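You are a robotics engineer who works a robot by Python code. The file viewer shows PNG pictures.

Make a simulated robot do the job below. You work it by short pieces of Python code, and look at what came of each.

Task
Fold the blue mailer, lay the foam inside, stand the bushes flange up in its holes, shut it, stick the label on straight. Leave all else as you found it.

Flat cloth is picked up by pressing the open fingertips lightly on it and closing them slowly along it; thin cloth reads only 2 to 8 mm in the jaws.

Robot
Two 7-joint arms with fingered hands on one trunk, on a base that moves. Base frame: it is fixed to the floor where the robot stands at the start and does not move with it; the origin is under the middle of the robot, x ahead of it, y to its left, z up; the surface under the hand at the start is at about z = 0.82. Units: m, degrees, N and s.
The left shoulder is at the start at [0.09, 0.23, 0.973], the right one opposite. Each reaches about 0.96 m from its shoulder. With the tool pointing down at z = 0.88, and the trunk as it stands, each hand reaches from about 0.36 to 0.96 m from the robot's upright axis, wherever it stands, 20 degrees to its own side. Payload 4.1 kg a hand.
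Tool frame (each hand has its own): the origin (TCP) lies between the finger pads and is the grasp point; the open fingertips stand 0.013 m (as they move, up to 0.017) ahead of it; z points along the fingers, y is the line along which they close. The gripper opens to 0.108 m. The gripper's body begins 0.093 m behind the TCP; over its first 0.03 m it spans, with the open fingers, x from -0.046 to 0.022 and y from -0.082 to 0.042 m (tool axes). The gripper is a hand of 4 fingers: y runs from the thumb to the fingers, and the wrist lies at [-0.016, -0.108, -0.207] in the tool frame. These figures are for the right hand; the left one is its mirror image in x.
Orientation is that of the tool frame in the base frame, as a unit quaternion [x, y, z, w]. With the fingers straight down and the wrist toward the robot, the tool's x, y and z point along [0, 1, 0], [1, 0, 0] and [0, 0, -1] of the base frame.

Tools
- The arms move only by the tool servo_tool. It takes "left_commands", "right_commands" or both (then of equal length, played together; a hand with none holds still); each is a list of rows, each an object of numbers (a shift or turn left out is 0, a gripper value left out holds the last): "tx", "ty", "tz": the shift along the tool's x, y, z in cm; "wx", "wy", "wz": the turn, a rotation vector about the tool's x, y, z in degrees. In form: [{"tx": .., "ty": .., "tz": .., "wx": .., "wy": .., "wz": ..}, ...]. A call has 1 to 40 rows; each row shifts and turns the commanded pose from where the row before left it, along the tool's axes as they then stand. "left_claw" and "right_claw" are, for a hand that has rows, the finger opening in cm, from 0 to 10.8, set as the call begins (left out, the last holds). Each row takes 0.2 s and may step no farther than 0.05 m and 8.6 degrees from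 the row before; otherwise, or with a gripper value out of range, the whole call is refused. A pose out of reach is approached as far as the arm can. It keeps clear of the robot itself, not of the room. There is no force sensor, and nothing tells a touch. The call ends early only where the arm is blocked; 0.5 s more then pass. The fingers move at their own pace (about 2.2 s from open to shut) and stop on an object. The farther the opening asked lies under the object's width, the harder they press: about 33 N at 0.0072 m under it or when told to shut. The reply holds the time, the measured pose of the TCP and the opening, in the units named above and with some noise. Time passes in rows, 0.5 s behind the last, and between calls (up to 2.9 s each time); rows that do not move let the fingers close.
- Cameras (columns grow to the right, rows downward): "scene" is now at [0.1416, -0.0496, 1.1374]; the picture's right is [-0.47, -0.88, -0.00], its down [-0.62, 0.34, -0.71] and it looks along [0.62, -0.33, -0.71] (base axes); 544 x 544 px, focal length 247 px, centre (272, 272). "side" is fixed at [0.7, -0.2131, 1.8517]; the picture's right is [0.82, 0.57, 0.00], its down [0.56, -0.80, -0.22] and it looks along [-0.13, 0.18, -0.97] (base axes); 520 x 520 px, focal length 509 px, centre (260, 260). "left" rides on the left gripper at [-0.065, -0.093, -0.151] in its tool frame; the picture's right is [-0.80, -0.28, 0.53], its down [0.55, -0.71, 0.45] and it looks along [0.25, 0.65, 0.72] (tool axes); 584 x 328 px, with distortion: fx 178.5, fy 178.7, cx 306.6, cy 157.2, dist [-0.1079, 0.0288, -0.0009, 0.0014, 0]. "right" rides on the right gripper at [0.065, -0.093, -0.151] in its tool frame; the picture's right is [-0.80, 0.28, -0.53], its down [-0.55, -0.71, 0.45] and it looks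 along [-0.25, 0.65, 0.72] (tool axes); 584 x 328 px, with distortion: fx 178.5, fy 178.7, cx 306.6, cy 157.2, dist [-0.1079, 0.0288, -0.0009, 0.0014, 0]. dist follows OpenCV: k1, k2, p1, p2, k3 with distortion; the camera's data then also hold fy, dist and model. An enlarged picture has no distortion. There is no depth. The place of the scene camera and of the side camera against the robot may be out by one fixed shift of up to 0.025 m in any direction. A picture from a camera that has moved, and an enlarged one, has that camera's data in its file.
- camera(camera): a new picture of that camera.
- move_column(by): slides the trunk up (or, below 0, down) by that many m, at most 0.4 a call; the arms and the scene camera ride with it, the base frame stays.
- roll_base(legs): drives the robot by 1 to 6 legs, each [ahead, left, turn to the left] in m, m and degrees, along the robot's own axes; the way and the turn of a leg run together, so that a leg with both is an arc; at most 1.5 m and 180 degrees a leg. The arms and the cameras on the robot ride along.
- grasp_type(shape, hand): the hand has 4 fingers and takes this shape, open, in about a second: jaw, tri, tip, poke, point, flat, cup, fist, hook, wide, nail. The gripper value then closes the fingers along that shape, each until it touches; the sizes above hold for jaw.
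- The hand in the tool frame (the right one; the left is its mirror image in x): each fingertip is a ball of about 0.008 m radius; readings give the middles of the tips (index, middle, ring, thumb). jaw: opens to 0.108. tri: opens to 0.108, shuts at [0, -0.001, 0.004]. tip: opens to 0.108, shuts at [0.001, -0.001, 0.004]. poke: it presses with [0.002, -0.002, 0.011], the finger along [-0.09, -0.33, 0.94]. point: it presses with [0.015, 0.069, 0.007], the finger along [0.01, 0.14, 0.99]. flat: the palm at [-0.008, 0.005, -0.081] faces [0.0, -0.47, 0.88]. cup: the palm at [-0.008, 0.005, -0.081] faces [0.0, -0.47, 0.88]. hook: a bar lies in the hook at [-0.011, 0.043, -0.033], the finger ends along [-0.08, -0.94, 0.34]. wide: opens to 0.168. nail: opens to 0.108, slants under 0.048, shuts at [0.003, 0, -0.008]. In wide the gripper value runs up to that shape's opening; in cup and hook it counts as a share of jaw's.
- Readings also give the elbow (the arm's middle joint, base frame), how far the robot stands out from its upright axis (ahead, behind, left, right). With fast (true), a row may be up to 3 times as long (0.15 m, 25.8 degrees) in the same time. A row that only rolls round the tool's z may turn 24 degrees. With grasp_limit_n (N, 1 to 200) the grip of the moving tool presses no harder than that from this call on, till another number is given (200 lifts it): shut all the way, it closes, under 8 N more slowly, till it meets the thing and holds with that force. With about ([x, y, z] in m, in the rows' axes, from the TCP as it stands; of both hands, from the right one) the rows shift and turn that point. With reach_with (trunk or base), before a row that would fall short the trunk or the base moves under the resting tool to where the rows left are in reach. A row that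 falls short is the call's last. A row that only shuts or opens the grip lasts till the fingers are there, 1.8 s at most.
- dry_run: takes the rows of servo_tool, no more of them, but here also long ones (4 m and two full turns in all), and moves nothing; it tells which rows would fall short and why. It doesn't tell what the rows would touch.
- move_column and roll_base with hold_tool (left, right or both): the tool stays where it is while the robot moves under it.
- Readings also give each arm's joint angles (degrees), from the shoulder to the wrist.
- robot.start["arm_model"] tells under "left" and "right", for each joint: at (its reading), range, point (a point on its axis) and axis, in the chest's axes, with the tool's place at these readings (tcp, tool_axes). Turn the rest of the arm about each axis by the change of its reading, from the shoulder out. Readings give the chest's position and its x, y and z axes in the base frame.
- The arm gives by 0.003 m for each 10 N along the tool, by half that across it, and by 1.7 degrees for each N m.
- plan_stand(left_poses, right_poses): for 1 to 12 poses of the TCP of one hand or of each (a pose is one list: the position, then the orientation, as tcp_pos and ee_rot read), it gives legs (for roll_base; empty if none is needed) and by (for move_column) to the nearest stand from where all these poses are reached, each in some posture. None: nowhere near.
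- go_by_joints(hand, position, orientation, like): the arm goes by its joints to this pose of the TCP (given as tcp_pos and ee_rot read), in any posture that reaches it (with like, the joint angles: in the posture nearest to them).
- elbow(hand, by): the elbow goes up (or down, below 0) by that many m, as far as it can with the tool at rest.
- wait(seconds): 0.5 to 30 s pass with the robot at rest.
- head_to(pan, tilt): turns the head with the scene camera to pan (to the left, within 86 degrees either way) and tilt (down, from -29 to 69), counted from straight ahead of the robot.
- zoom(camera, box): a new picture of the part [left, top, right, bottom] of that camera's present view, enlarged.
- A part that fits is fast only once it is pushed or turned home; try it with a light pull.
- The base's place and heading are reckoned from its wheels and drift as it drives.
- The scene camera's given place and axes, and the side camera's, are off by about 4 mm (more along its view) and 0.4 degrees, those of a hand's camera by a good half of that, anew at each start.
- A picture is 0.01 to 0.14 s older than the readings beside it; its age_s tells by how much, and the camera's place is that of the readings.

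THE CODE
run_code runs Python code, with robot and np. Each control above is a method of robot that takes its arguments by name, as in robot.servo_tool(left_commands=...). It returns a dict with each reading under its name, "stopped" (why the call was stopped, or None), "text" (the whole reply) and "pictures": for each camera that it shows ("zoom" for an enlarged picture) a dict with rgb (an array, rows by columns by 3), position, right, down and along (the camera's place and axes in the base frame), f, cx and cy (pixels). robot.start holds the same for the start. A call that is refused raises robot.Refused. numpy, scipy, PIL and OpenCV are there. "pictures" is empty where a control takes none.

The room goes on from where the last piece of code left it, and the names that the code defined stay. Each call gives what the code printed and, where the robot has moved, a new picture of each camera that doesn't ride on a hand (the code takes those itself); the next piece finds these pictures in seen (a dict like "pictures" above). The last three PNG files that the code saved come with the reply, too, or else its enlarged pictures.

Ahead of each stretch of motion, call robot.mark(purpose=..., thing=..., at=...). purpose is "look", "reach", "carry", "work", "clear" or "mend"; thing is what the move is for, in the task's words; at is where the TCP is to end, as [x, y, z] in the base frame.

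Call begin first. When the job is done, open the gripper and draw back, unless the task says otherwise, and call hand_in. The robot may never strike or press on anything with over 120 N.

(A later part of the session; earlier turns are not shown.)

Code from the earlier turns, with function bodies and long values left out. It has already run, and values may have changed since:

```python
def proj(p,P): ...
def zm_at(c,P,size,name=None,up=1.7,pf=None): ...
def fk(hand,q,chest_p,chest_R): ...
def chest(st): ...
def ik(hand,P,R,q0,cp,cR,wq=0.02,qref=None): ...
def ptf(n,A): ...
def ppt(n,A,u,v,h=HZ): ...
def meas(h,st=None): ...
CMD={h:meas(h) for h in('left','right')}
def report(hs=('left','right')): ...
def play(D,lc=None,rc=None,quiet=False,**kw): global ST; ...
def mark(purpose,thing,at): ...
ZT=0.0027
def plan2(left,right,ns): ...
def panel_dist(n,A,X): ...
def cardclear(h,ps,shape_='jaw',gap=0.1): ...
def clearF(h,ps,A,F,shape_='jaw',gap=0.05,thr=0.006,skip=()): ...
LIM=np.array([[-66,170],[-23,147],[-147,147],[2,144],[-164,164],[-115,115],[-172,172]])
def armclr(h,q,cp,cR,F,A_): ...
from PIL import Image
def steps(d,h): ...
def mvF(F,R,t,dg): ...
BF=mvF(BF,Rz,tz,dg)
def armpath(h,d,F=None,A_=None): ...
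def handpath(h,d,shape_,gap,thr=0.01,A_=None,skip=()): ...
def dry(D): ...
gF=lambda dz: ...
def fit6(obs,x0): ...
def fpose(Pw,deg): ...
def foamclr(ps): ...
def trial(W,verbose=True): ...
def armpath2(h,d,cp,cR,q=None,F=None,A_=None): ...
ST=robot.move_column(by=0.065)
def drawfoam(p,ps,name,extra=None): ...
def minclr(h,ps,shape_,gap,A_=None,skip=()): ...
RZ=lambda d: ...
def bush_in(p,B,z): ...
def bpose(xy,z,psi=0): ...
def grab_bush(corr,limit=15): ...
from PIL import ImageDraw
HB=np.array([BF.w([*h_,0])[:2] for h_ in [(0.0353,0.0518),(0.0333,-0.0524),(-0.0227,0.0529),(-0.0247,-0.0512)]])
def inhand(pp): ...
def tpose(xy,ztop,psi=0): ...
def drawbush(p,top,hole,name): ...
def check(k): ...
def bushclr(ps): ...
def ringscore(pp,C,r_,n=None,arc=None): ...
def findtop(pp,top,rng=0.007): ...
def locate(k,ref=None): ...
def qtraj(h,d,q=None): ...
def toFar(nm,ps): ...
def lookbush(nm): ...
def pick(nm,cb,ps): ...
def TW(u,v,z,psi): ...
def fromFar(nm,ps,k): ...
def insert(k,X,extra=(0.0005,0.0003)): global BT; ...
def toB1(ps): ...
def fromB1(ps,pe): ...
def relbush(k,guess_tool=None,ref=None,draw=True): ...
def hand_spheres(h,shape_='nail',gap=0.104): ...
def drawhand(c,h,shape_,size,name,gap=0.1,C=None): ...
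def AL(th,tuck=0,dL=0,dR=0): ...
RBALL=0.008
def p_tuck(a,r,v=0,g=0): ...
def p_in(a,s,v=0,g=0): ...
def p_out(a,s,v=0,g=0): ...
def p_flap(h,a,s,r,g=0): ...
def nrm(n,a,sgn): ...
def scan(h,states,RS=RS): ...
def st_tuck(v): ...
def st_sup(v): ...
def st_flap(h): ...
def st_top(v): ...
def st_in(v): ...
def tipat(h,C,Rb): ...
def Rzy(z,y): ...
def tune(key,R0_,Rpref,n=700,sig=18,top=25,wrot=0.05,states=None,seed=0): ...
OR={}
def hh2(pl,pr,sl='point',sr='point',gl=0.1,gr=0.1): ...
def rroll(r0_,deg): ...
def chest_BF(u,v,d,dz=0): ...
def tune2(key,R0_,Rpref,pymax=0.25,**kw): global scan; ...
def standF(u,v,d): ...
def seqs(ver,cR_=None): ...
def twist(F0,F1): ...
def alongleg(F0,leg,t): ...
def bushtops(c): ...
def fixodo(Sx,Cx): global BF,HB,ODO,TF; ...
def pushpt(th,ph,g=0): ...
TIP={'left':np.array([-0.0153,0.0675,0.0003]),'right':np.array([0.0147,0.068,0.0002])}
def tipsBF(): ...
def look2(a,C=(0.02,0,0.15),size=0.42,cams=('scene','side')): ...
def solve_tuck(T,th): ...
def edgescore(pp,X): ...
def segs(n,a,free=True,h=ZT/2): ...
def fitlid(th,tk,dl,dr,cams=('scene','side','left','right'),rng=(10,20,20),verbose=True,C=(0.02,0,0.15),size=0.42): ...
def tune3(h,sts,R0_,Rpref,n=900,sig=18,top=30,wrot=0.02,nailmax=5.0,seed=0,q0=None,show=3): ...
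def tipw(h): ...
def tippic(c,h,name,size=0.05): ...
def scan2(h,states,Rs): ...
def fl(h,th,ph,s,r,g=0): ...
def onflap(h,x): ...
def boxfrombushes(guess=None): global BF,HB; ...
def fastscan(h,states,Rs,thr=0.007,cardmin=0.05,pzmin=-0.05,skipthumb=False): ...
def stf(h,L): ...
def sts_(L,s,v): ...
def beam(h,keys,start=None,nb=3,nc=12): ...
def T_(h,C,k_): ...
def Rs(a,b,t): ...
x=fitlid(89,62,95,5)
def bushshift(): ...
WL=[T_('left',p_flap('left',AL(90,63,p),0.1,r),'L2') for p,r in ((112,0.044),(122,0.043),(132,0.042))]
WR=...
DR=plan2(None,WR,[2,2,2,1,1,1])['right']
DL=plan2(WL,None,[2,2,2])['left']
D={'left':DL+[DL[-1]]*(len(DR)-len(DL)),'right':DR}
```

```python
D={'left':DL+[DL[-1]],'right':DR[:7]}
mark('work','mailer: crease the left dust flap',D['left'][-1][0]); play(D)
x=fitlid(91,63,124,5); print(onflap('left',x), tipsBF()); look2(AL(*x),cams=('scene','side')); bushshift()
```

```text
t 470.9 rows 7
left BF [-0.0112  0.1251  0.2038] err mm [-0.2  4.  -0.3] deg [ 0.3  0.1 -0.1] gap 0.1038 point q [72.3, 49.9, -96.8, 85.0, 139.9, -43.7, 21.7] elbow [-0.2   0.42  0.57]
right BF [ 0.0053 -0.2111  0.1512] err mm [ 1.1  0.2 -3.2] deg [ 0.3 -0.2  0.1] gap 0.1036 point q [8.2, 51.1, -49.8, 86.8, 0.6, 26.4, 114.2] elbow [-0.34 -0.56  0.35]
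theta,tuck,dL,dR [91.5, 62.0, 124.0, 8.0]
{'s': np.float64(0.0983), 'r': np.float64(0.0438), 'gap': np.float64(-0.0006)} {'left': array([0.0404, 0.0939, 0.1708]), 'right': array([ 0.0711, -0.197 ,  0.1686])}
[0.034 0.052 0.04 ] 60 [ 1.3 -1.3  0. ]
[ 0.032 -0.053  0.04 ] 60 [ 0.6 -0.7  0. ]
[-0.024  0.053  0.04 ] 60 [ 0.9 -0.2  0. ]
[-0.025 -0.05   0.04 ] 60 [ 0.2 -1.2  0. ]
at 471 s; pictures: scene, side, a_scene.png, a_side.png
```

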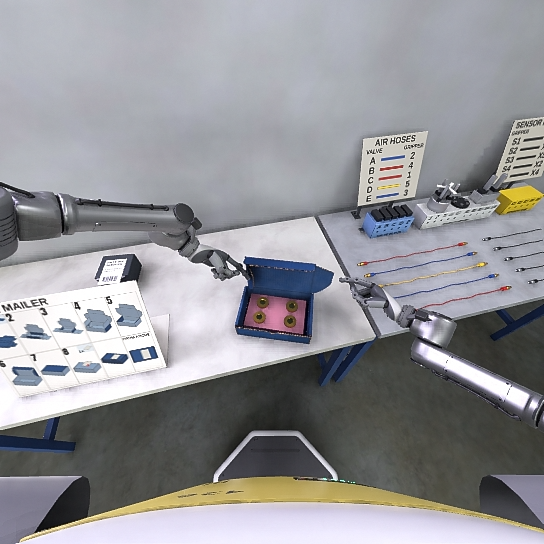

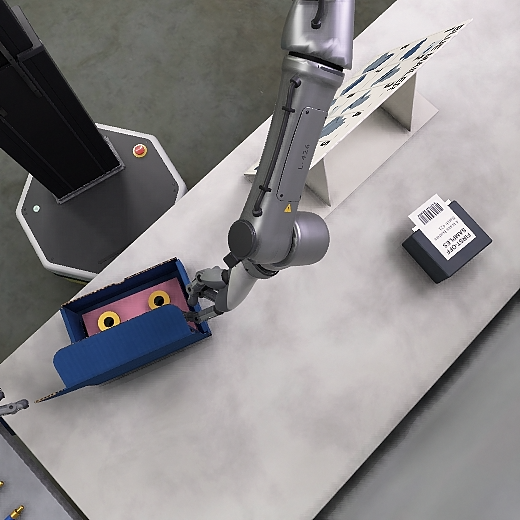

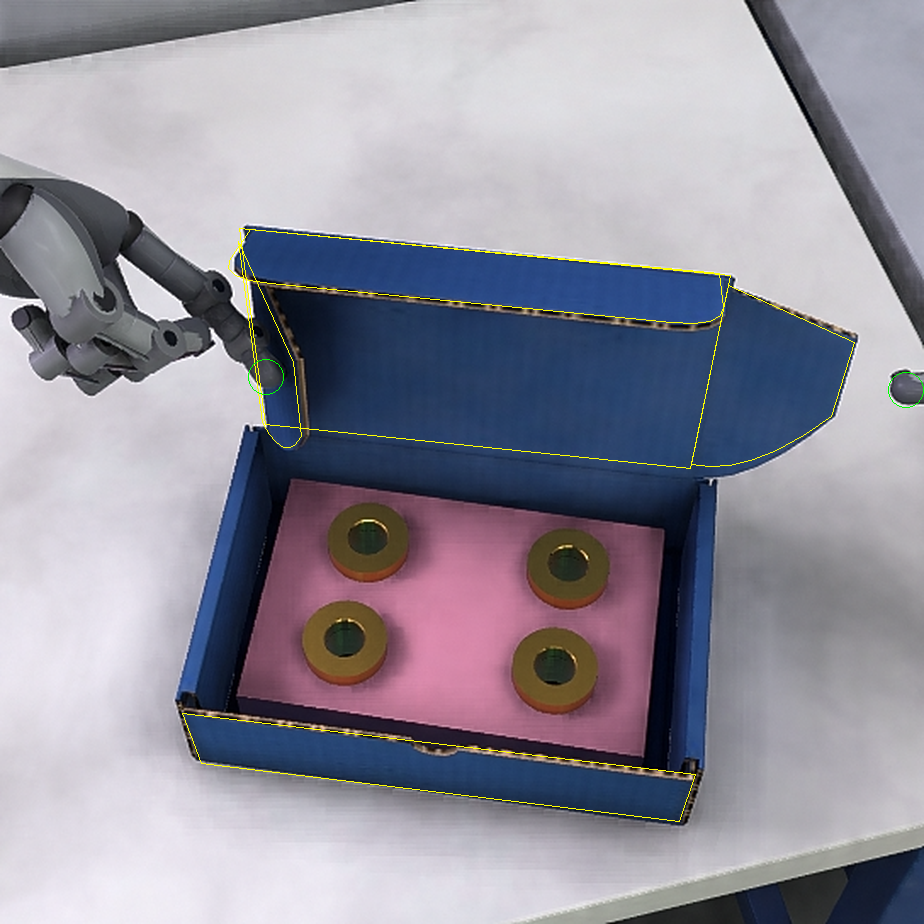

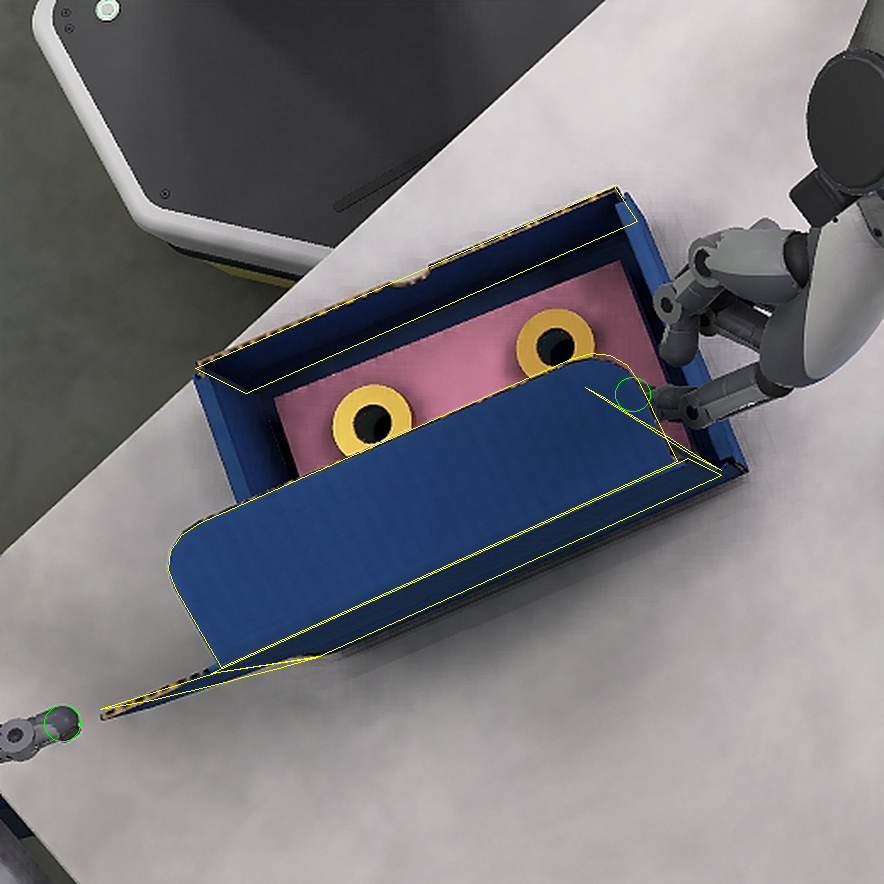

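```python
boxfrombushes()
rel=[(112,0.045,0.03),(97,0.048,0.1),(82,0.052,0.2),(68,0.058,0.3)]
WL=[T_('left',p_flap('left',AL(90,63,p),0.1,r),Rs(OR['L2'],OR['L3'],t)) for p,r,t in rel]
WL+=[T_('left',np.array(c),Rs(OR['L2'],OR['L3'],t)) for c,t in (((0.002,0.145,0.172),0.42),((-0.02,0.11,0.172),0.62),((-0.015,0.03,0.17),0.88),((0.015,-0.05,0.166),1),((0.05,-0.088,0.163),1))]
WL+=[T_('left',p_in(AL(88.5),0.09,-0.098),'L3')]
DL=plan2(WL,None,[1,1,1,1,1,2,3,3,2,1])['left']
WR=[T_('right',np.array(c),'R2') for c in ((0.098,-0.182,0.172),(0.103,-0.161,0.173))]
DR=plan2(None,WR,[2,2])['right']
D={'left':DL,'right':[CMD['right']]*(len(DL)-len(DR))+DR}
print(dry(D),steps(DL,'left'))
print(handpath('left',DL[4:],'point',0.1,0.012,AL(90,63,63,5)))
print([hh2(a,b) for a,b in zip(D['left'],D['right'])])
print(armpath('left',DL,A_=AL(90,63,63,5)))
```

```text
moved -0.4 [ 0.7 -0.9  0. ] res 0.0005
every row is in reach (np.float64(0.0335), np.float64(6.9))
([(11, [('index', 'lid', 5), ('tipball', 'lid', 1), ('tipball', 'dR', 9)])], -8)
[287, 300, 313, 327, 335, 323, 306, 284, 256, 229, 200, 171, 143, 117, 89, 60]
{'card': -16, 'lid': 86, 'margin': (16, 5), 'err': np.float64(0.0), 'q': [41.0, 30.0, -77.0, 98.0, 148.0, 26.0, 1.0], 'steps': (np.float64(0.0335), np.float64(6.9)), 'n': 16}
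at 471 s; pictures: scene, side, 2916_zoom.png
```

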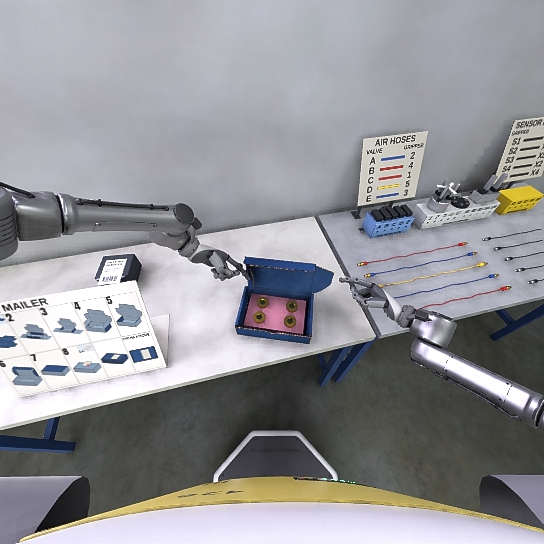

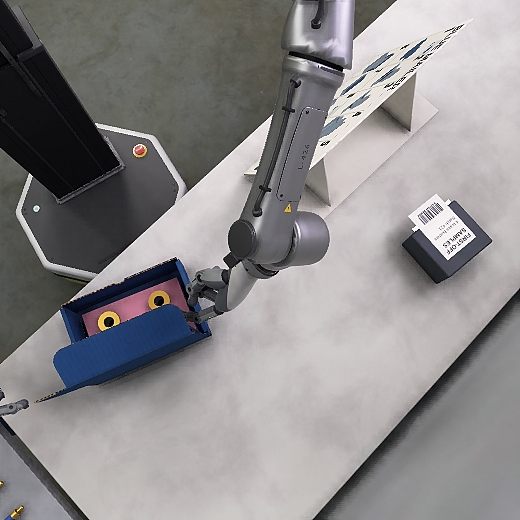

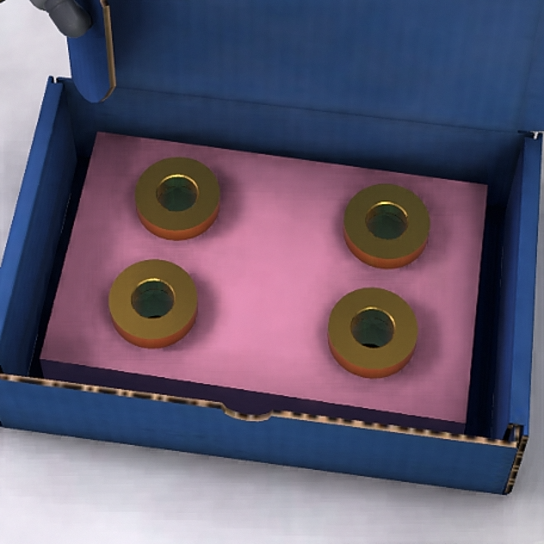

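```python
Q=qtraj('left',DL); cp,cR=chest(ST)
for i,p in enumerate(DL): print(i,BF.l(p[0]+p[1]@TIP['left']).round(3),cardclear('left',p,'point',0.1),armclr('left',Q[i+1],cp,cR,BF,AL(90,63,63,5)),Q[i+1].round(0))
print(cardclear('left',CMD['left'],'point',0.1),armclr('left',Q[0],cp,cR,BF,AL(90,63,63,5)))
```

```text
0 [0.034 0.103 0.171] 88 (79, 122) [ 71.  52. -97.  86. 140. -42.  21.]
1 [0.031 0.115 0.171] 64 (55, 131) [ 69.  54. -96.  89. 141. -39.  19.]
2 [0.03  0.128 0.171] 34 (26, 142) [ 66.  58. -94.  92. 143. -34.  17.]
3 [0.03  0.142 0.171] 8 (0, 155) [ 62.  60. -91.  93. 145. -30.  14.]
4 [0.002 0.145 0.172] -8 (-16, 171) [ 56.  65. -88. 101. 147. -21.  11.]
5 [-0.012  0.13   0.172] 15 (7, 172) [ 52.  66. -86. 107. 148. -12.   9.]
6 [-0.02   0.11   0.172] 40 (32, 169) [ 47.  65. -83. 111. 148.  -4.   7.]
7 [-0.023  0.086  0.171] 64 (56, 163) [ 43.  62. -81. 113. 148.   4.   6.]
8 [-0.021  0.057  0.171] 90 (82, 155) [ 39.  58. -79. 115. 148.  11.   4.]
9 [-0.015  0.03   0.17 ] 116 (109, 150) [ 36.  53. -77. 115. 146.  18.   3.]
10 [-0.007  0.002  0.168] 140 (128, 143) [ 36.  49. -77. 114. 146.  22.   2.]
11 [ 0.003 -0.026  0.167] 165 (136, 140) [ 36.  44. -77. 112. 146.  25.   1.]
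12 [ 0.015 -0.05   0.166] 188 (141, 136) [ 35.  39. -76. 109. 145.  28.   0.]
13 [ 0.032 -0.071  0.164] 205 (138, 120) [ 37.  36. -77. 106. 147.  28.  -0.]
14 [ 0.05  -0.088  0.163] 218 (133, 103) [ 39.  33. -77. 102. 148.  28.   0.]
15 [ 0.069 -0.098  0.161] 226 (128, 86) [ 41.  30. -77.  98. 148.  26.   1.]
104 (93, 117)
at 471 s; pictures: none, as the robot has not moved
```

```python
def lpath(ts,vias,rel=((112,0.045),(97,0.048),(82,0.052),(69,0.058))):
    WL=[T_('left',p_flap('left',AL(90,63,p),0.1,r),'L2') for p,r in rel]
    WL+=[T_('left',np.array(c),Rs(OR['L2'],OR['L3'],t)) for c,t in zip(vias,ts)]
    WL+=[T_('left',p_in(AL(88.5),0.09,-0.098),'L3')]
    return plan2(WL,None,[1,1,1,1,1,2,3,3,2,1])['left']
for ts,vias in (((0,0.1,0.55,1,1),((0.004,0.14,0.172),(-0.035,0.095,0.172),(-0.04,0.02,0.17),(0.0,-0.055,0.166),(0.05,-0.088,0.163))),
                ((0,0.2,0.62,1,1),((0.004,0.138,0.172),(-0.03,0.09,0.172),(-0.03,0.015,0.17),(0.01,-0.055,0.166),(0.05,-0.088,0.163))),
                ((0.02,0.28,0.68,1,1),((0.004,0.135,0.172),(-0.025,0.085,0.172),(-0.02,0.015,0.17),(0.015,-0.055,0.166),(0.05,-0.088,0.163)))):
    DL=lpath(ts,vias); print(handpath('left',DL[4:],'point',0.1,0.015,AL(90,63,63,5)),handpath('left',DL[4:],'point',0.1,0.008,AL(90,63,72,5))[0]); print(armpath('left',DL,A_=AL(90,63,63,5)))
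```

```text
([(0, [('index', 'dL', 10), ('tipball', 'dL', 13)]), (11, [('index', 'lid', 5), ('tipball', 'lid', 1), ('tipball', 'dR', 9)])], 46) [(11, [('index', 'lid', 5), ('tipball', 'lid', 1)])]
{'card': 38, 'lid': 86, 'margin': (22, 5), 'err': np.float64(0.0), 'q': [52.0, 30.0, -93.0, 99.0, 140.0, 38.0, 21.0], 'steps': (np.float64(0.0382), np.float64(8.6)), 'n': 16}
([(0, [('index', 'dL', 9), ('tipball', 'dL', 13)]), (11, [('index', 'lid', 5), ('tipball', 'lid', 1), ('tipball', 'dR', 9)])], 37) [(11, [('index', 'lid', 5), ('tipball', 'lid', 1)])]
{'card': 29, 'lid': 86, 'margin': (21, 5), 'err': np.float64(0.0), 'q': [51.0, 30.0, -91.0, 99.0, 141.0, 36.0, 19.0], 'steps': (np.float64(0.0355), np.float64(8.1)), 'n': 16}
([(0, [('index', 'dL', 7), ('tipball', 'dL', 12)]), (11, [('index', 'lid', 5), ('tipball', 'lid', 1), ('tipball', 'dR', 9)])], 33) [(11, [('index', 'lid', 5), ('tipball', 'lid', 1)])]
{'card': 25, 'lid': 86, 'margin': (20, 5), 'err': np.float64(0.0), 'q': [50.0, 30.0, -89.0, 99.0, 141.0, 35.0, 17.0], 'steps': (np.float64(0.0363), np.float64(7.7)), 'n': 16}
at 471 s; pictures: none, as the robot has not moved
```

```python
ts,vias=(0,0.1,0.55,1,1),((0.004,0.137,0.172),(-0.035,0.092,0.172),(-0.04,0.02,0.17),(0.0,-0.055,0.166),(0.05,-0.088,0.163))
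WL=[T_('left',p_flap('left',AL(90,63,p),0.1,r),'L2') for p,r in ((112,0.045),(97,0.048),(83,0.053),(72,0.059))]
WL+=[T_('left',np.array(c),Rs(OR['L2'],OR['L3'],t)) for c,t in zip(vias,ts)]+[T_('left',p_in(AL(88),0.09,-0.097),'L3')]
DL=plan2(WL,None,[1,1,1,1,1,2,4,4,2,2])['left']
DR=plan2(None,[T_('right',np.array(c),'R2') for c in ((0.098,-0.182,0.172),(0.103,-0.161,0.173))],[2,2])['right']
D={'left':DL,'right':[CMD['right']]*(len(DL)-len(DR))+DR}
print(dry(D),armpath('left',DL,A_=AL(90,63,63,5)),handpath('left',DL[4:],'point',0.1,0.008,AL(90,63,63,5)))
mark('reach','mailer lid: back it to fold the right dust flap',DL[-1][0]); play(D)
x=fitlid(90,63,63,5); print(onflap('right',x), tipsBF()); look2(AL(*x),cams=('scene','side')); bushshift()
```

```text
every row is in reach {'card': 40, 'lid': 87, 'margin': (22, 5), 'err': np.float64(0.0), 'q': [53.0, 30.0, -93.0, 100.0, 140.0, 38.0, 21.0], 'steps': (np.float64(0.0325), np.float64(6.5)), 'n': 19} ([(14, [('index', 'lid', 6), ('tipball', 'lid', 2)])], 48)
t 475.9 rows 19
left BF [ 0.0023 -0.109   0.1622] err mm [ 1.7  1.2 -0.5] deg [0.  0.2 0.2] gap 0.1038 point q [52.5, 30.6, -93.4, 99.9, 139.1, 37.8, 21.6] elbow [-0.22  0.34  0.41]
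right BF [ 0.0391 -0.1747  0.1529] err mm [ 1.8  0.7 -2.5] deg [ 0.1 -0.2 -0.1] gap 0.1036 point q [13.2, 47.2, -51.6, 84.1, 1.0, 23.3, 114.7] elbow [-0.31 -0.54  0.34]
theta,tuck,dL,dR [90.0, 61.0, 67.0, 6.0]
{'s': np.float64(0.0991), 'r': np.float64(0.0478), 'gap': np.float64(0.0196)} {'left': array([ 0.0698, -0.0962,  0.1606]), 'right': array([ 0.1048, -0.1607,  0.1705])}
[0.034 0.052 0.04 ] 40 [1.6 0.2 0. ]
[ 0.032 -0.053  0.04 ] 48 [ 0.3 -0.8  0. ]
[-0.024  0.053  0.04 ] 29 [-5.4 -1.7  0. ]
[-0.025 -0.05   0.04 ] 60 [-0.1 -0.5  0. ]
at 476 s; pictures: scene, side, a_scene.png, a_side.png
```

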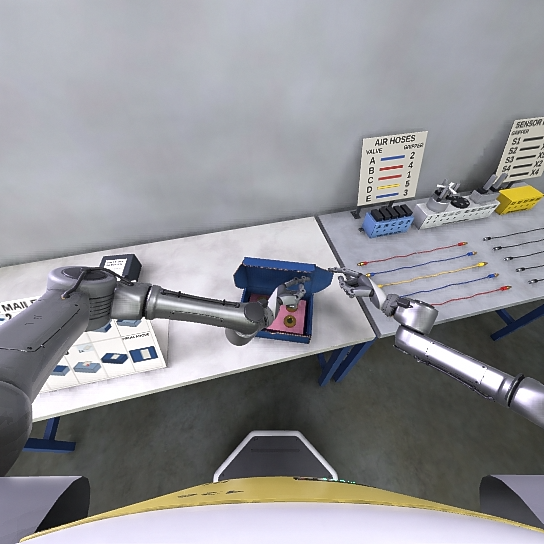

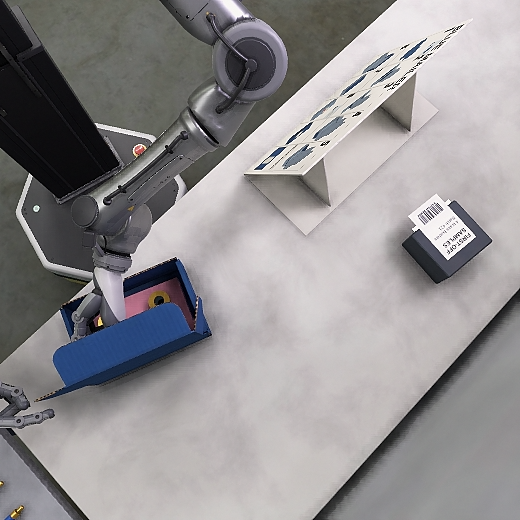

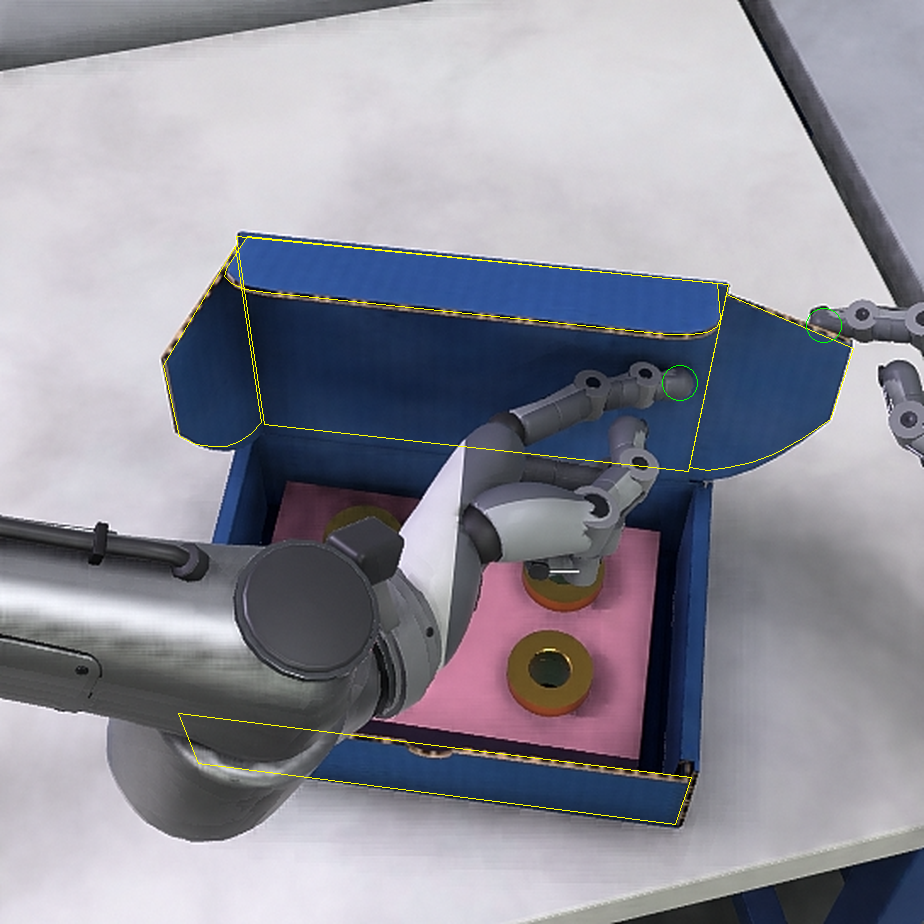

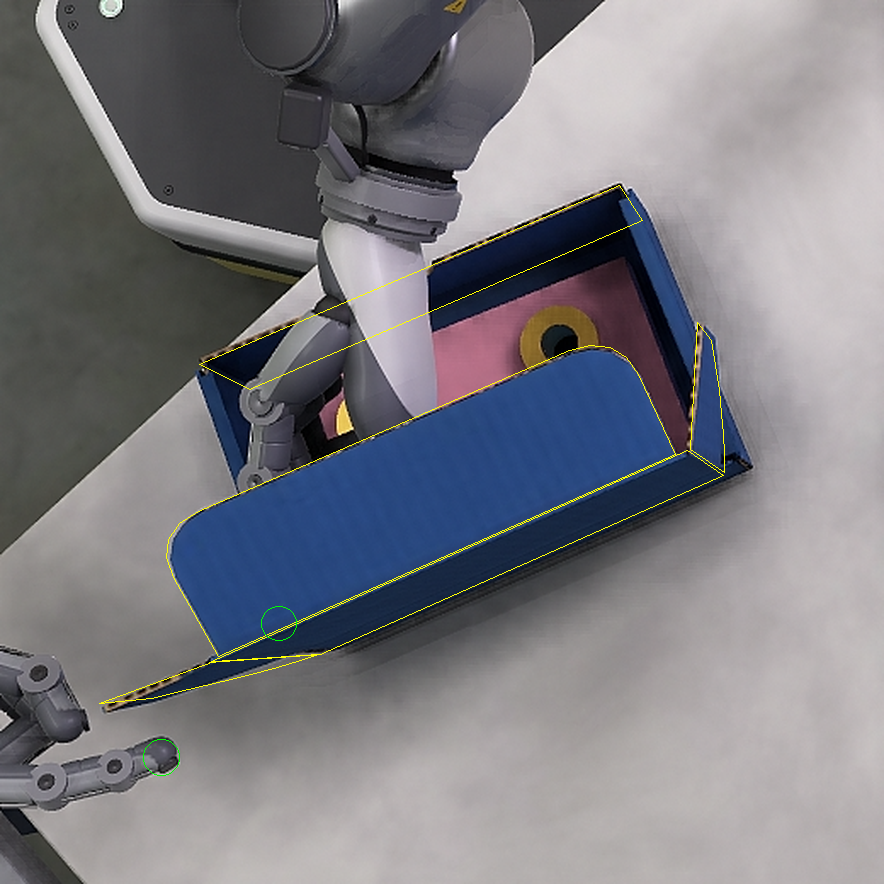

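```python
for d_ in (80,90,95,100): print(d_,clearF('left',meas('left'),AL(89,62,67,d_),BF,'point',0.1,0.012))
phis=[0,12,24,36,48,60,72,84,96]; rr=[0.051,0.051,0.050,0.049,0.047,0.045,0.044,0.043,0.043]
W=[T_('right',p_flap('right',AL(89,62,67,p),0.1,r)+np.array([0,0,0.002]),'R2') for p,r in zip(phis,rr)]
D=plan2(None,W,[2]+[1]*8); print(dry(D),steps(D['right'],'right'))
cl=[clearF('right',w,AL(89,62,67,p),BF,'point',0.1,0.008) for w,p in zip(W,phis)]; print(cl,[hh2(CMD['left'],w) for w in W])
```

```text
80 [('index', 'lid', 3), ('tipball', 'lid', -1), ('tipball', 'dR', 9)]
90 [('index', 'lid', 3), ('tipball', 'lid', -1), ('tipball', 'dR', 8)]
95 [('index', 'lid', 3), ('thumb', 'dR', 12), ('tipball', 'lid', -1), ('tipball', 'dR', 8)]
100 [('index', 'lid', 3), ('thumb', 'dR', 7), ('tipball', 'lid', -1), ('tipball', 'dR', 7)]
every row is in reach (np.float64(0.0109), np.float64(0.0))
[[('index', 'dR', 2), ('tipball', 'dR', 1)], [('index', 'dR', 4), ('tipball', 'dR', 2)], [('index', 'dR', 6), ('tipball', 'dR', 2)], [('tipball', 'dR', 2)], [('tipball', 'dR', 2)], [('tipball', 'dR', 2)], [('tipball', 'dR', 2)], [('tipball', 'dR', 2)], [('tipball', 'dR', 1)]] [56, 55, 52, 49, 44, 40, 35, 31, 23]
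at 476 s; pictures: scene, side
```

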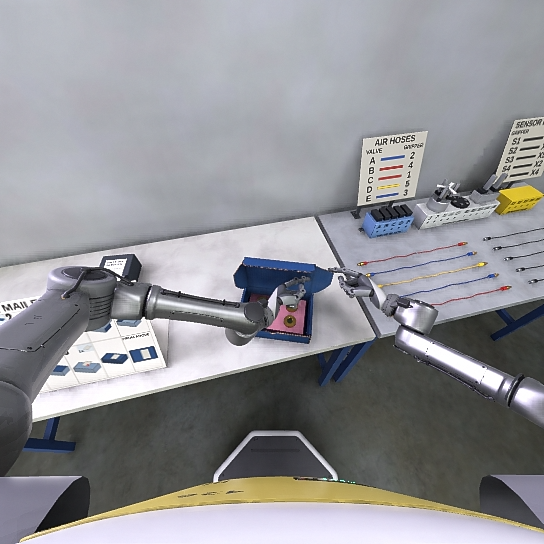

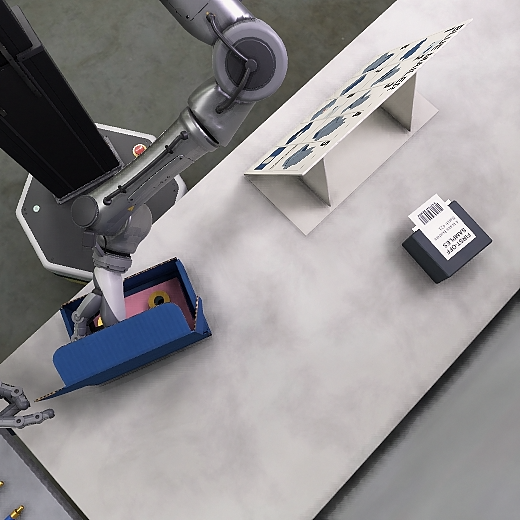

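```python
mark('work','mailer: fold the right dust flap',D['right'][-1][0]); play(D)
x=fitlid(90,62,67,90); print(onflap('right',x), tipsBF()); look2(AL(*x),cams=('scene','side')); bushshift()
```

```text
t 478.4 rows 10
right BF [-0.0307 -0.1298  0.153 ] err mm [ 0.9  0.8 -2. ] deg [-0.2 -0.2  0. ] gap 0.1036 point q [4.5, 44.1, -48.8, 95.7, -2.2, 14.0, 110.0] elbow [-0.36 -0.54  0.32]
theta,tuck,dL,dR [90.0, 62.0, 66.0, 93.0]
{'s': np.float64(0.0982), 'r': np.float64(0.0463), 'gap': np.float64(-0.0033)} {'left': array([ 0.0703, -0.0953,  0.1603]), 'right': array([ 0.0331, -0.115 ,  0.1696])}
[0.034 0.052 0.04 ] 39 [2.  0.3 0. ]
[ 0.032 -0.053  0.04 ] 47 [3.1 1.3 0. ]
[-0.024  0.053  0.04 ] 29 [-8.4  1.4  0. ]
[-0.025 -0.05   0.04 ] 60 [ 0.5 -0.1  0. ]
at 478 s; pictures: scene, side, a_scene.png, a_side.png
```

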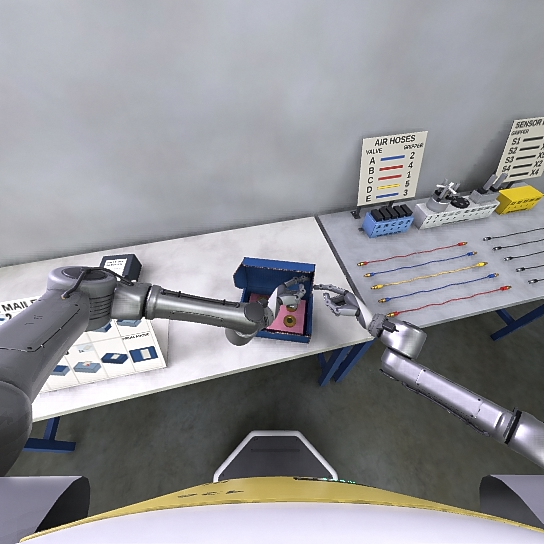

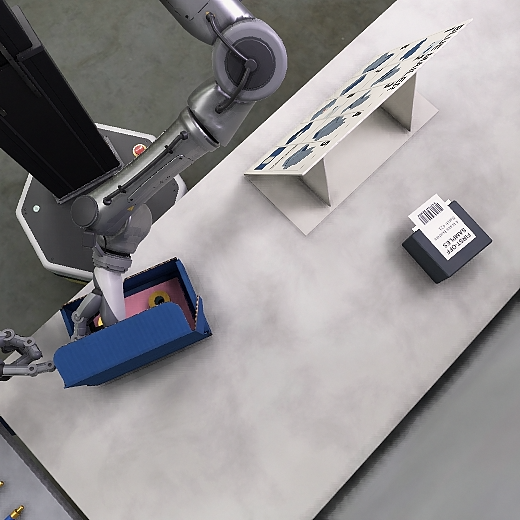

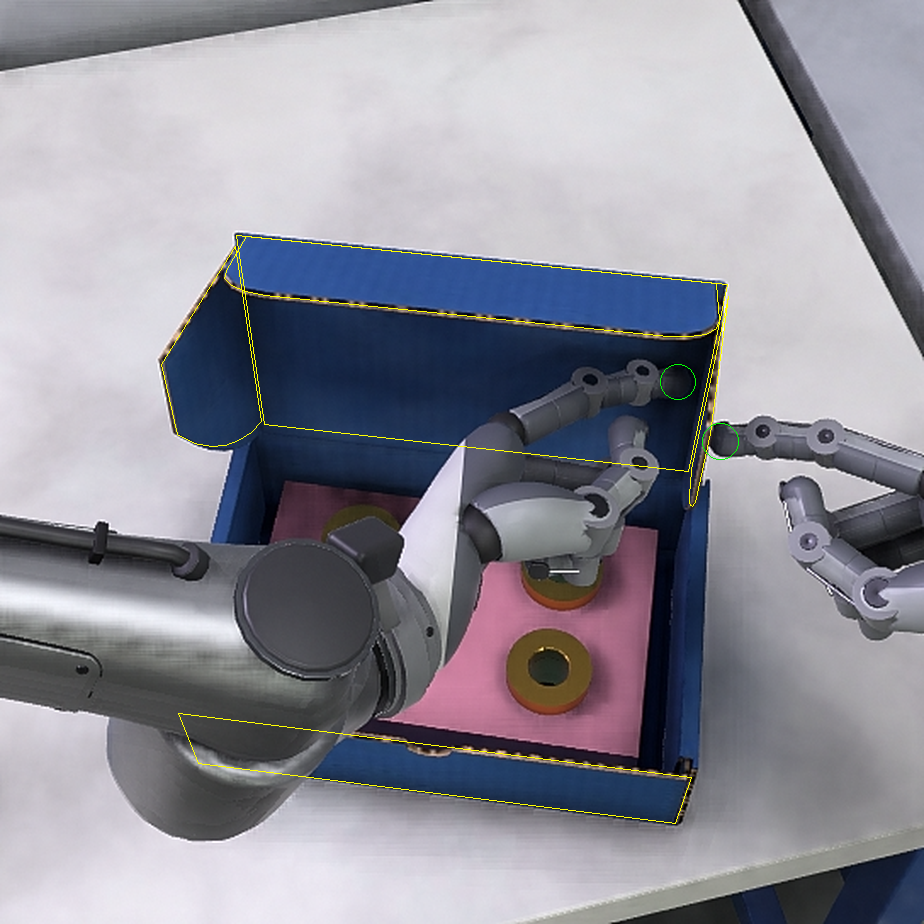

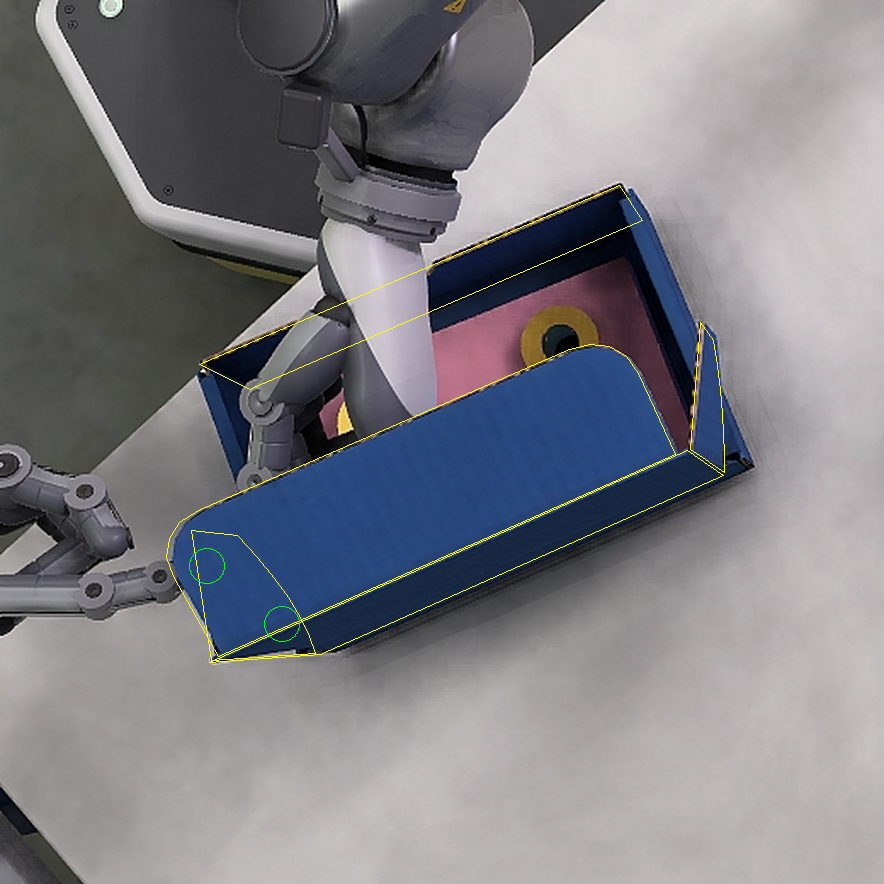

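```python
print(LIM.tolist(),RBALL,ZT); print(ST['right_fingertips'],ST['left_fingertips'])
THB=np.array([0.0106,0.0350,-0.0288]); 
def lidax(th):
    R_,t=ptf('lid',AL(th)); return R_[:,0],-R_[:,2],t+R_[:,0]*0.1455   # s dir, outward normal, hinge point
print(lidax(90),lidax(45))
def fork(th,phi,s,yaw=0,pitch=0,lag=0,gi=0.0):
    """right hand: index behind lid, thumb on the flap. yaw: z toward +n; pitch: z toward -s; lag: y stays behind the lid's turn"""
    es,en,H=lidax(th); es2,en2,_=lidax(th+lag); ev=np.array([0,1.,0])
    z=ev*np.cos(np.radians(yaw))+en2*np.sin(np.radians(yaw)); y=-ev*np.sin(np.radians(yaw))+en2*np.cos(np.radians(yaw))
    z=z*np.cos(np.radians(pitch))-es2*np.sin(np.radians(pitch)); Rb=np.stack([np.cross(y,z),y,z],1)
    a=AL(th,63,phi,phi); S=hand_spheres('right','point',0.1); I=np.vstack([S['tipball'],S['index']])
    def pose(r): 
        C=ppt('dR',a,0.1455+s,-(0.11+r),-0.0085); return (BF.w(C)-BF.R@Rb@THB,BF.R@Rb)
    rs=np.arange(0.040,0.008,-0.0005)
    for r in rs:
        P,R=pose(r); X=BF.l(I[:,:3]@R.T+P); d=panel_dist('lid',a,X)-I[:,3]; side=((X[0]-H)@en)
        if d.min()>=gi and side>0: break
    return pose(r),r,a
cp,cR=chest(ST)
for yaw,pitch in ((0,0),(0,15),(15,0),(15,15),(-10,15)):
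  print('yaw',yaw,'pitch',pitch)
  for th,lag in ((90,-12),(90,0),(70,0),(60,0),(60,15),(50,0),(50,15),(50,25),(40,25),(40,35)):
    p,r,a=fork(th,96,0.105,yaw,pitch,lag); q,e1,e2=ik('right',p[0],p[1],np.array(ST['right_joint angles']),cp,cR)
    S=np.vstack(list(hand_spheres('right','point',0.1).values())); zmin=(BF.l(S[:,:3]@p[1].T+p[0])[:,2]-S[:,3]).min()
    print('  ',th,lag,'r',round(r,4),q.round(0),round(e1,1),round(e2,1),'zmin',round(zmin,3),[c for c in clearF('right',p,a,BF,'point',0.1,0.006) if c[1] not in('lid','dR')])
```

```text
[[-66, 170], [-23, 147], [-147, 147], [2, 144], [-164, 164], [-115, 115], [-172, 172]] 0.008 0.0027
[[0.0141, 0.0661, 0.0013], [-0.0109, -0.0084, -0.0606], [-0.0272, -0.0102, -0.0677], [0.0108, 0.0348, -0.0287]] [[-0.015, 0.0679, -0.0003], [0.011, -0.0084, -0.062], [0.0263, -0.0093, -0.067], [-0.0103, 0.0338, -0.0298]]
(array([-0.,  0.,  1.]), array([ 1., -0.,  0.]), array([0.0824, 0.    , 0.0714])) (array([-0.7071,  0.    ,  0.7071]), array([ 0.7071, -0.    ,  0.7071]), array([0.0816, 0.    , 0.0733]))
yaw 0 pitch 0
   90 -12 r 0.018 [  8.  27. -42.  76.   6.  34. 100.] 0.0 0.0 zmin 0.069 []
   90 0 r 0.019 [  7.  30. -43.  84.   6.  22. 110.] 0.0 0.0 zmin 0.098 []
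   70 0 r 0.019 [  6.  24. -42.  72.   5.  42.  92.] 0.0 0.0 zmin 0.037 []
   60 0 r 0.019 [  7.  22. -44.  64.   5.  54.  83.] 0.0 0.0 zmin 0.006 []
   60 15 r 0.019 [  3.  25. -43.  76.   4.  39.  94.] 0.0 0.0 zmin 0.038 []
   50 0 r 0.019 [ 11.  19. -46.  52.   6.  67.  74.] 0.0 0.0 zmin -0.025 []
   50 15 r 0.019 [  5.  22. -44.  66.   5.  51.  85.] 0.0 0.0 zmin 0.002 []
   50 25 r 0.0175 [  2.  25. -43.  74.   5.  40.  93.] 0.0 0.0 zmin 0.025 []
   40 25 r 0.0175 [  5.  22. -45.  64.   5.  53.  84.] 0.0 0.0 zmin -0.012 [('curled', 'oR', 2), ('curled', 'sR', 4)]
   40 35 r 0.0155 [  2.  24. -44.  72.   5.  42.  92.] 0.0 0.0 zmin 0.012 [('curled', 'oR', 5), ('curled', 'sR', 6)]
yaw 0 pitch 15
   90 -12 r 0.0175 [  5.  29. -40.  86.  -3.  16. 100.] 0.0 0.0 zmin 0.115 []
   90 0 r 0.019 [  7.  35. -45.  92.  -0.   6. 112.] 0.0 0.0 zmin 0.134 []
   70 0 r 0.019 [  1.  26. -38.  83.  -4.  24.  89.] 0.0 0.0 zmin 0.082 []
   60 0 r 0.019 [  0.  22. -37.  77.  -3.  35.  78.] 0.0 0.0 zmin 0.047 []
   60 15 r 0.018 [ -1.  27. -39.  86.  -5.  20.  93.] 0.0 0.0 zmin 0.084 []
   50 0 r 0.019 [  2.  20. -38.  68.  -1.  47.  68.] 0.0 0.0 zmin 0.011 []
   50 15 r 0.018 [ -2.  23. -37.  79.  -3.  32.  81.] 0.0 0.0 zmin 0.046 []
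   50 25 r 0.017 [ -2.  26. -39.  85.  -4.  22.  91.] 0.0 0.0 zmin 0.071 []
   40 25 r 0.017 [ -2.  22. -38.  77.  -3.  34.  80.] 0.0 0.0 zmin 0.031 []
   40 35 r 0.014 [ -3.  25. -39.  83.  -4.  23.  90.] 0.0 0.0 zmin 0.058 []
yaw 15 pitch 0
   90 -12 r 0.022 [ -0.  14. -30.  80.   4.  27.  90.] 0.0 0.0 zmin 0.06 []
   90 0 r 0.0235 [ -3.  15. -29.  89.  -0.  11. 102.] 0.0 0.0 zmin 0.098 []
   70 0 r 0.0235 [ -2.  13. -33.  75.   6.  39.  82.] 0.0 0.0 zmin 0.022 []
   60 0 r 0.0235 [  2.  13. -36.  64.   9.  55.  75.] 0.0 0.0 zmin -0.017 []
   60 15 r 0.0235 [ -5.  13. -32.  78.   5.  34.  85.] 0.0 0.0 zmin 0.025 []
   50 0 r 0.0235 [  8.  11. -41.  48.  12.  72.  68.] 0.0 0.0 zmin -0.055 [('curled', 'oR', 5), ('curled', 'sR', 2)]
   50 15 r 0.0235 [ -1.  13. -36.  67.   8.  51.  77.] 0.0 0.0 zmin -0.018 [('curled', 'sR', 4)]
   50 25 r 0.022 [ -5.  13. -33.  76.   6.  37.  83.] 0.0 0.0 zmin 0.012 []
   40 25 r 0.022 [ -1.  12. -37.  63.   9.  53.  76.] 0.0 0.0 zmin -0.033 [('curled', 'eFR', -3), ('curled', 'oR', -8), ('curled', 'sR', -5), ('curled', 'iR', 2)]
   40 35 r 0.0195 [ -5.  13. -34.  74.   7.  39.  82.] 0.0 0.0 zmin -0.002 [('curled', 'eFR', 0), ('curled', 'oR', -3), ('curled', 'sR', -4), ('curled', 'iR', 3)]
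yaw 15 pitch 15
   90 -12 r 0.023 [ -4.  13. -27.  89.  -9.   9.  93.] 0.0 0.0 zmin 0.106 []
   90 0 r 0.0235 [ -3.  20. -32.  96. -11.  -6. 108.] 0.0 0.0 zmin 0.134 []
   70 0 r 0.0235 [ -7.  11. -27.  85.  -6.  21.  81.] 0.0 0.0 zmin 0.066 []
   60 0 r 0.0235 [ -5.  10. -28.  76.  -0.  35.  70.] 0.0 0.0 zmin 0.024 []
   60 15 r 0.0225 [-10.  11. -27.  88.  -8.  16.  85.] 0.0 0.0 zmin 0.071 []
   50 0 r 0.0235 [ -1.  10. -32.  65.   5.  51.  61.] 0.0 0.0 zmin -0.019 []
   50 15 r 0.0225 [ -8.  10. -28.  79.  -1.  31.  73.] 0.0 0.0 zmin 0.025 []
   50 25 r 0.0205 [-11.  11. -28.  86.  -7.  18.  83.] 0.0 0.0 zmin 0.058 []
   40 25 r 0.0205 [ -8.  10. -29.  76.  -0.  34.  71.] 0.0 0.0 zmin 0.011 [('curled', 'oR', 3), ('curled', 'sR', 4)]
   40 35 r 0.017 [-11.  11. -28.  84.  -5.  20.  81.] 0.0 0.0 zmin 0.045 []
yaw -10 pitch 15
   90 -12 r 0.0155 [ 13.  37. -49.  82.  -1.  23. 105.] 0.0 0.0 zmin 0.122 []
   90 0 r 0.0165 [ 16.  42. -55.  87.   2.  17. 116.] 0.0 0.0 zmin 0.134 []
   70 0 r 0.0165 [  7.  34. -46.  81.  -4.  28.  95.] 0.0 0.0 zmin 0.094 []
   60 0 r 0.0165 [  6.  30. -43.  76.  -4.  36.  84.] 0.0 0.0 zmin 0.064 []
   60 15 r 0.015 [  6.  35. -47.  83.  -4.  25.  98.] 0.0 0.0 zmin 0.094 []
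   50 0 r 0.0165 [  6.  26. -43.  69.  -4.  46.  72.] 0.0 0.0 zmin 0.034 []
   50 15 r 0.015 [  4.  31. -45.  78.  -4.  34.  87.] 0.0 0.0 zmin 0.062 []
   50 25 r 0.013 [  5.  34. -47.  83.  -4.  26.  97.] 0.0 0.0 zmin 0.082 []
   40 25 r 0.013 [  3.  30. -45.  76.  -4.  35.  85.] 0.0 0.0 zmin 0.048 []
   40 35 r 0.01 [  4.  33. -47.  81.  -4.  28.  95.] 0.0 0.0 zmin 0.07 []
at 478 s; pictures: none, as the robot has not moved
```

```python
def zlow(h,p):
    S=np.vstack(list(hand_spheres(h,'point',0.1).values())); X=BF.l(S[:,:3]@p[1].T+p[0]); i=(X[:,2]-S[:,3]).argmin(); return round(X[i,2]-S[i,3],3),X[i,:2].round(2)
for yaw,pitch in ((12,25),(12,35),(20,35),(12,45)):
  print('yaw',yaw,'pitch',pitch); q=np.array(ST['right_joint angles'])
  for th,lag in ((90,-10),(75,0),(60,7),(50,12),(42,17),(35,24)):
    p,r,a=fork(th,96,0.118,yaw,pitch,lag); q,e1,e2=ik('right',p[0],p[1],q,cp,cR); es,en,H=lidax(th); I=BF.l(p[0]+p[1]@TIP['right'])-H
    print('  ',th,lag,'r',round(r,4),'idx s,n,v',np.round([I@es,I@en,I[1]],3),q.round(0),round(e1,1),zlow('right',p),[c for c in clearF('right',p,a,BF,'point',0.1,0.008) if c[0] not in('tipball','index')],BF.l(fk('right',q,cp,cR)[2][3][0] if False else p[0]).round(2))
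```

```text
yaw 12 pitch 25
   90 -10 r 0.023 idx s,n,v [ 0.116  0.012 -0.098] [ -2.  21. -32.  97. -17.  -6. 103.] 0.0 (np.float64(0.146), array([ 0.02, -0.14])) [('thumb', 'dR', -9)] [ 0.03 -0.09  0.16]
   75 0 r 0.023 idx s,n,v [ 0.109  0.011 -0.098] [ -8.  16. -29.  95. -21.   2.  96.] 0.0 (np.float64(0.131), array([-0.16, -0.26])) [('thumb', 'dR', -9)] [ 0.   -0.09  0.15]
   60 7 r 0.0225 idx s,n,v [ 0.105  0.011 -0.098] [-11.  10. -24.  89. -22.  15.  86.] 0.0 (np.float64(0.088), array([-0.18, -0.26])) [('thumb', 'dR', -9)] [-0.02 -0.09  0.13]
   50 12 r 0.0215 idx s,n,v [ 0.102  0.01  -0.098] [-12.   7. -22.  84. -21.  24.  79.] 0.0 (np.float64(0.058), array([-0.19, -0.26])) [('thumb', 'dR', -9)] [-0.03 -0.09  0.11]
   42 17 r 0.0205 idx s,n,v [ 0.099  0.01  -0.098] [-12.   5. -20.  79. -21.  30.  75.] 0.0 (np.float64(0.036), array([-0.2 , -0.26])) [('thumb', 'dR', -9)] [-0.04 -0.09  0.1 ]
   35 24 r 0.019 idx s,n,v [ 0.095  0.009 -0.099] [-12.   4. -20.  77. -20.  32.  74.] 0.0 (np.float64(0.024), array([-0.21, -0.26])) [('thumb', 'dR', -9)] [-0.04 -0.09  0.09]
yaw 12 pitch 35
   90 -10 r 0.0235 idx s,n,v [ 0.111  0.012 -0.1  ] [  0.  26. -38. 101. -22. -19. 107.] 0.0 (np.float64(0.151), array([ 0.02, -0.15])) [('thumb', 'dR', -9)] [ 0.03 -0.09  0.16]
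   75 0 r 0.023 idx s,n,v [ 0.105  0.011 -0.1  ] [ -7.  19. -32.  99. -29. -11. 102.] 0.0 (np.float64(0.138), array([-0.  , -0.15])) [('thumb', 'dR', -9)] [ 0.   -0.09  0.15]
   60 7 r 0.022 idx s,n,v [ 0.1   0.01 -0.1 ] [-13.   9. -24.  93. -33.   5.  90.] 0.0 (np.float64(0.116), array([-0.19, -0.25])) [('thumb', 'dR', -9)] [-0.02 -0.09  0.13]
   50 12 r 0.021 idx s,n,v [ 0.097  0.009 -0.1  ] [-15.   3. -19.  88. -33.  15.  82.] 0.0 (np.float64(0.085), array([-0.2 , -0.25])) [('thumb', 'dR', -9)] [-0.03 -0.09  0.11]
   42 17 r 0.0195 idx s,n,v [ 0.094  0.009 -0.1  ] [-16.   1. -17.  84. -32.  21.  77.] 0.0 (np.float64(0.063), array([-0.21, -0.25])) [('thumb', 'dR', -9)] [-0.03 -0.09  0.1 ]
   35 24 r 0.0175 idx s,n,v [ 0.091  0.008 -0.101] [-16.  -0. -16.  83. -32.  23.  75.] 0.0 (np.float64(0.052), array([-0.22, -0.25])) [('thumb', 'dR', -9)] [-0.04 -0.09  0.09]
yaw 20 pitch 35
   90 -10 r 0.026 idx s,n,v [ 0.112  0.012 -0.105] [ -4.  17. -33. 101. -30. -22. 107.] 0.0 (np.float64(0.151), array([ 0.02, -0.14])) [('thumb', 'dR', -12)] [ 0.03 -0.09  0.16]
   75 0 r 0.0255 idx s,n,v [ 0.105  0.011 -0.105] [-11.   9. -27.  98. -38. -11. 103.] 0.0 (np.float64(0.137), array([-0.01, -0.14])) [('thumb', 'dR', -12)] [ 0.   -0.09  0.15]
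   60 7 r 0.025 idx s,n,v [ 0.1    0.009 -0.105] [-16.  -3. -17.  92. -39.   8.  89.] 0.0 (np.float64(0.109), array([-0.21, -0.22])) [('thumb', 'dR', -12)] [-0.02 -0.09  0.13]
   50 12 r 0.024 idx s,n,v [ 0.097  0.009 -0.105] [-18.  -7. -12.  86. -38.  19.  81.] 0.0 (np.float64(0.076), array([-0.22, -0.22])) [('thumb', 'dR', -12)] [-0.03 -0.09  0.11]
   42 17 r 0.0225 idx s,n,v [ 0.094  0.008 -0.106] [-17.  -9.  -9.  82. -36.  26.  76.] 0.0 (np.float64(0.052), array([-0.23, -0.22])) [('thumb', 'dR', -12)] [-0.03 -0.09  0.1 ]
   35 24 r 0.02 idx s,n,v [ 0.09   0.007 -0.106] [-18. -10.  -9.  80. -35.  27.  74.] 0.0 (np.float64(0.041), array([-0.23, -0.22])) [('thumb', 'dR', -12)] [-0.04 -0.09  0.09]
yaw 12 pitch 45
   90 -10 r 0.024 idx s,n,v [ 0.107  0.012 -0.103] [  5.  31. -44. 105. -22. -34. 107.] 0.0 (np.float64(0.157), array([ 0.02, -0.15])) [('thumb', 'dR', -9)] [ 0.03 -0.1   0.16]
   75 0 r 0.023 idx s,n,v [ 0.1    0.01  -0.103] [ -3.  26. -40. 103. -34. -26. 107.] 0.0 (np.float64(0.144), array([-0.01, -0.15])) [('thumb', 'dR', -9)] [ 0.   -0.1   0.14]
   60 7 r 0.0215 idx s,n,v [ 0.096  0.009 -0.103] [-13.  11. -27.  97. -45.  -7.  98.] 0.0 (np.float64(0.123), array([-0.03, -0.15])) [('thumb', 'dR', -9)] [-0.02 -0.1   0.12]
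   50 12 r 0.0205 idx s,n,v [ 0.093  0.008 -0.103] [-17.   1. -18.  92. -47.   6.  87.] 0.0 (np.float64(0.106), array([-0.04, -0.15])) [('thumb', 'dR', -9)] [-0.03 -0.1   0.11]
   42 17 r 0.019 idx s,n,v [ 0.09   0.008 -0.103] [-18.  -4. -14.  88. -46.  14.  80.] 0.0 (np.float64(0.088), array([-0.22, -0.23])) [('thumb', 'dR', -9)] [-0.03 -0.1   0.1 ]
   35 24 r 0.016 idx s,n,v [ 0.087  0.007 -0.103] [-19.  -5. -12.  87. -45.  16.  78.] 0.0 (np.float64(0.077), array([-0.23, -0.23])) [('thumb', 'dR', -9)] [-0.04 -0.1   0.08]
at 478 s; pictures: none, as the robot has not moved
```

```python
P,R=meas('right'); S=hand_spheres('right','point',0.1); PH={}
for c in ('scene','side','right'):
    pp=zm_at(c,P+R@np.array([0,0.025,-0.04]),0.15); PH[c]=pp; k=900/pp['rgb'].shape[1]
    im=Image.fromarray(pp['rgb']).resize((900,int(pp['rgb'].shape[0]*k)),Image.LANCZOS); dr=ImageDraw.Draw(im)
    for n,col in(('thumb',(255,0,0)),('index',(0,255,0)),('tipball',(255,255,0))):
        for s_ in S[n][:7]:
            X=P+R@s_[:3]; uv=proj(pp,X)[0]*k; r_=s_[3]*pp['f']/((X-pp['position'])@pp['along'])*k; dr.ellipse([uv[0]-r_,uv[1]-r_,uv[0]+r_,uv[1]+r_],outline=col)
    im.save('h_%s.png'%c); print(c,k)
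```

```text
scene 1.6544117647058822
side 1.7307692307692308
right 1.5410958904109588
at 478 s; pictures: h_scene.png, h_side.png, h_right.png
```

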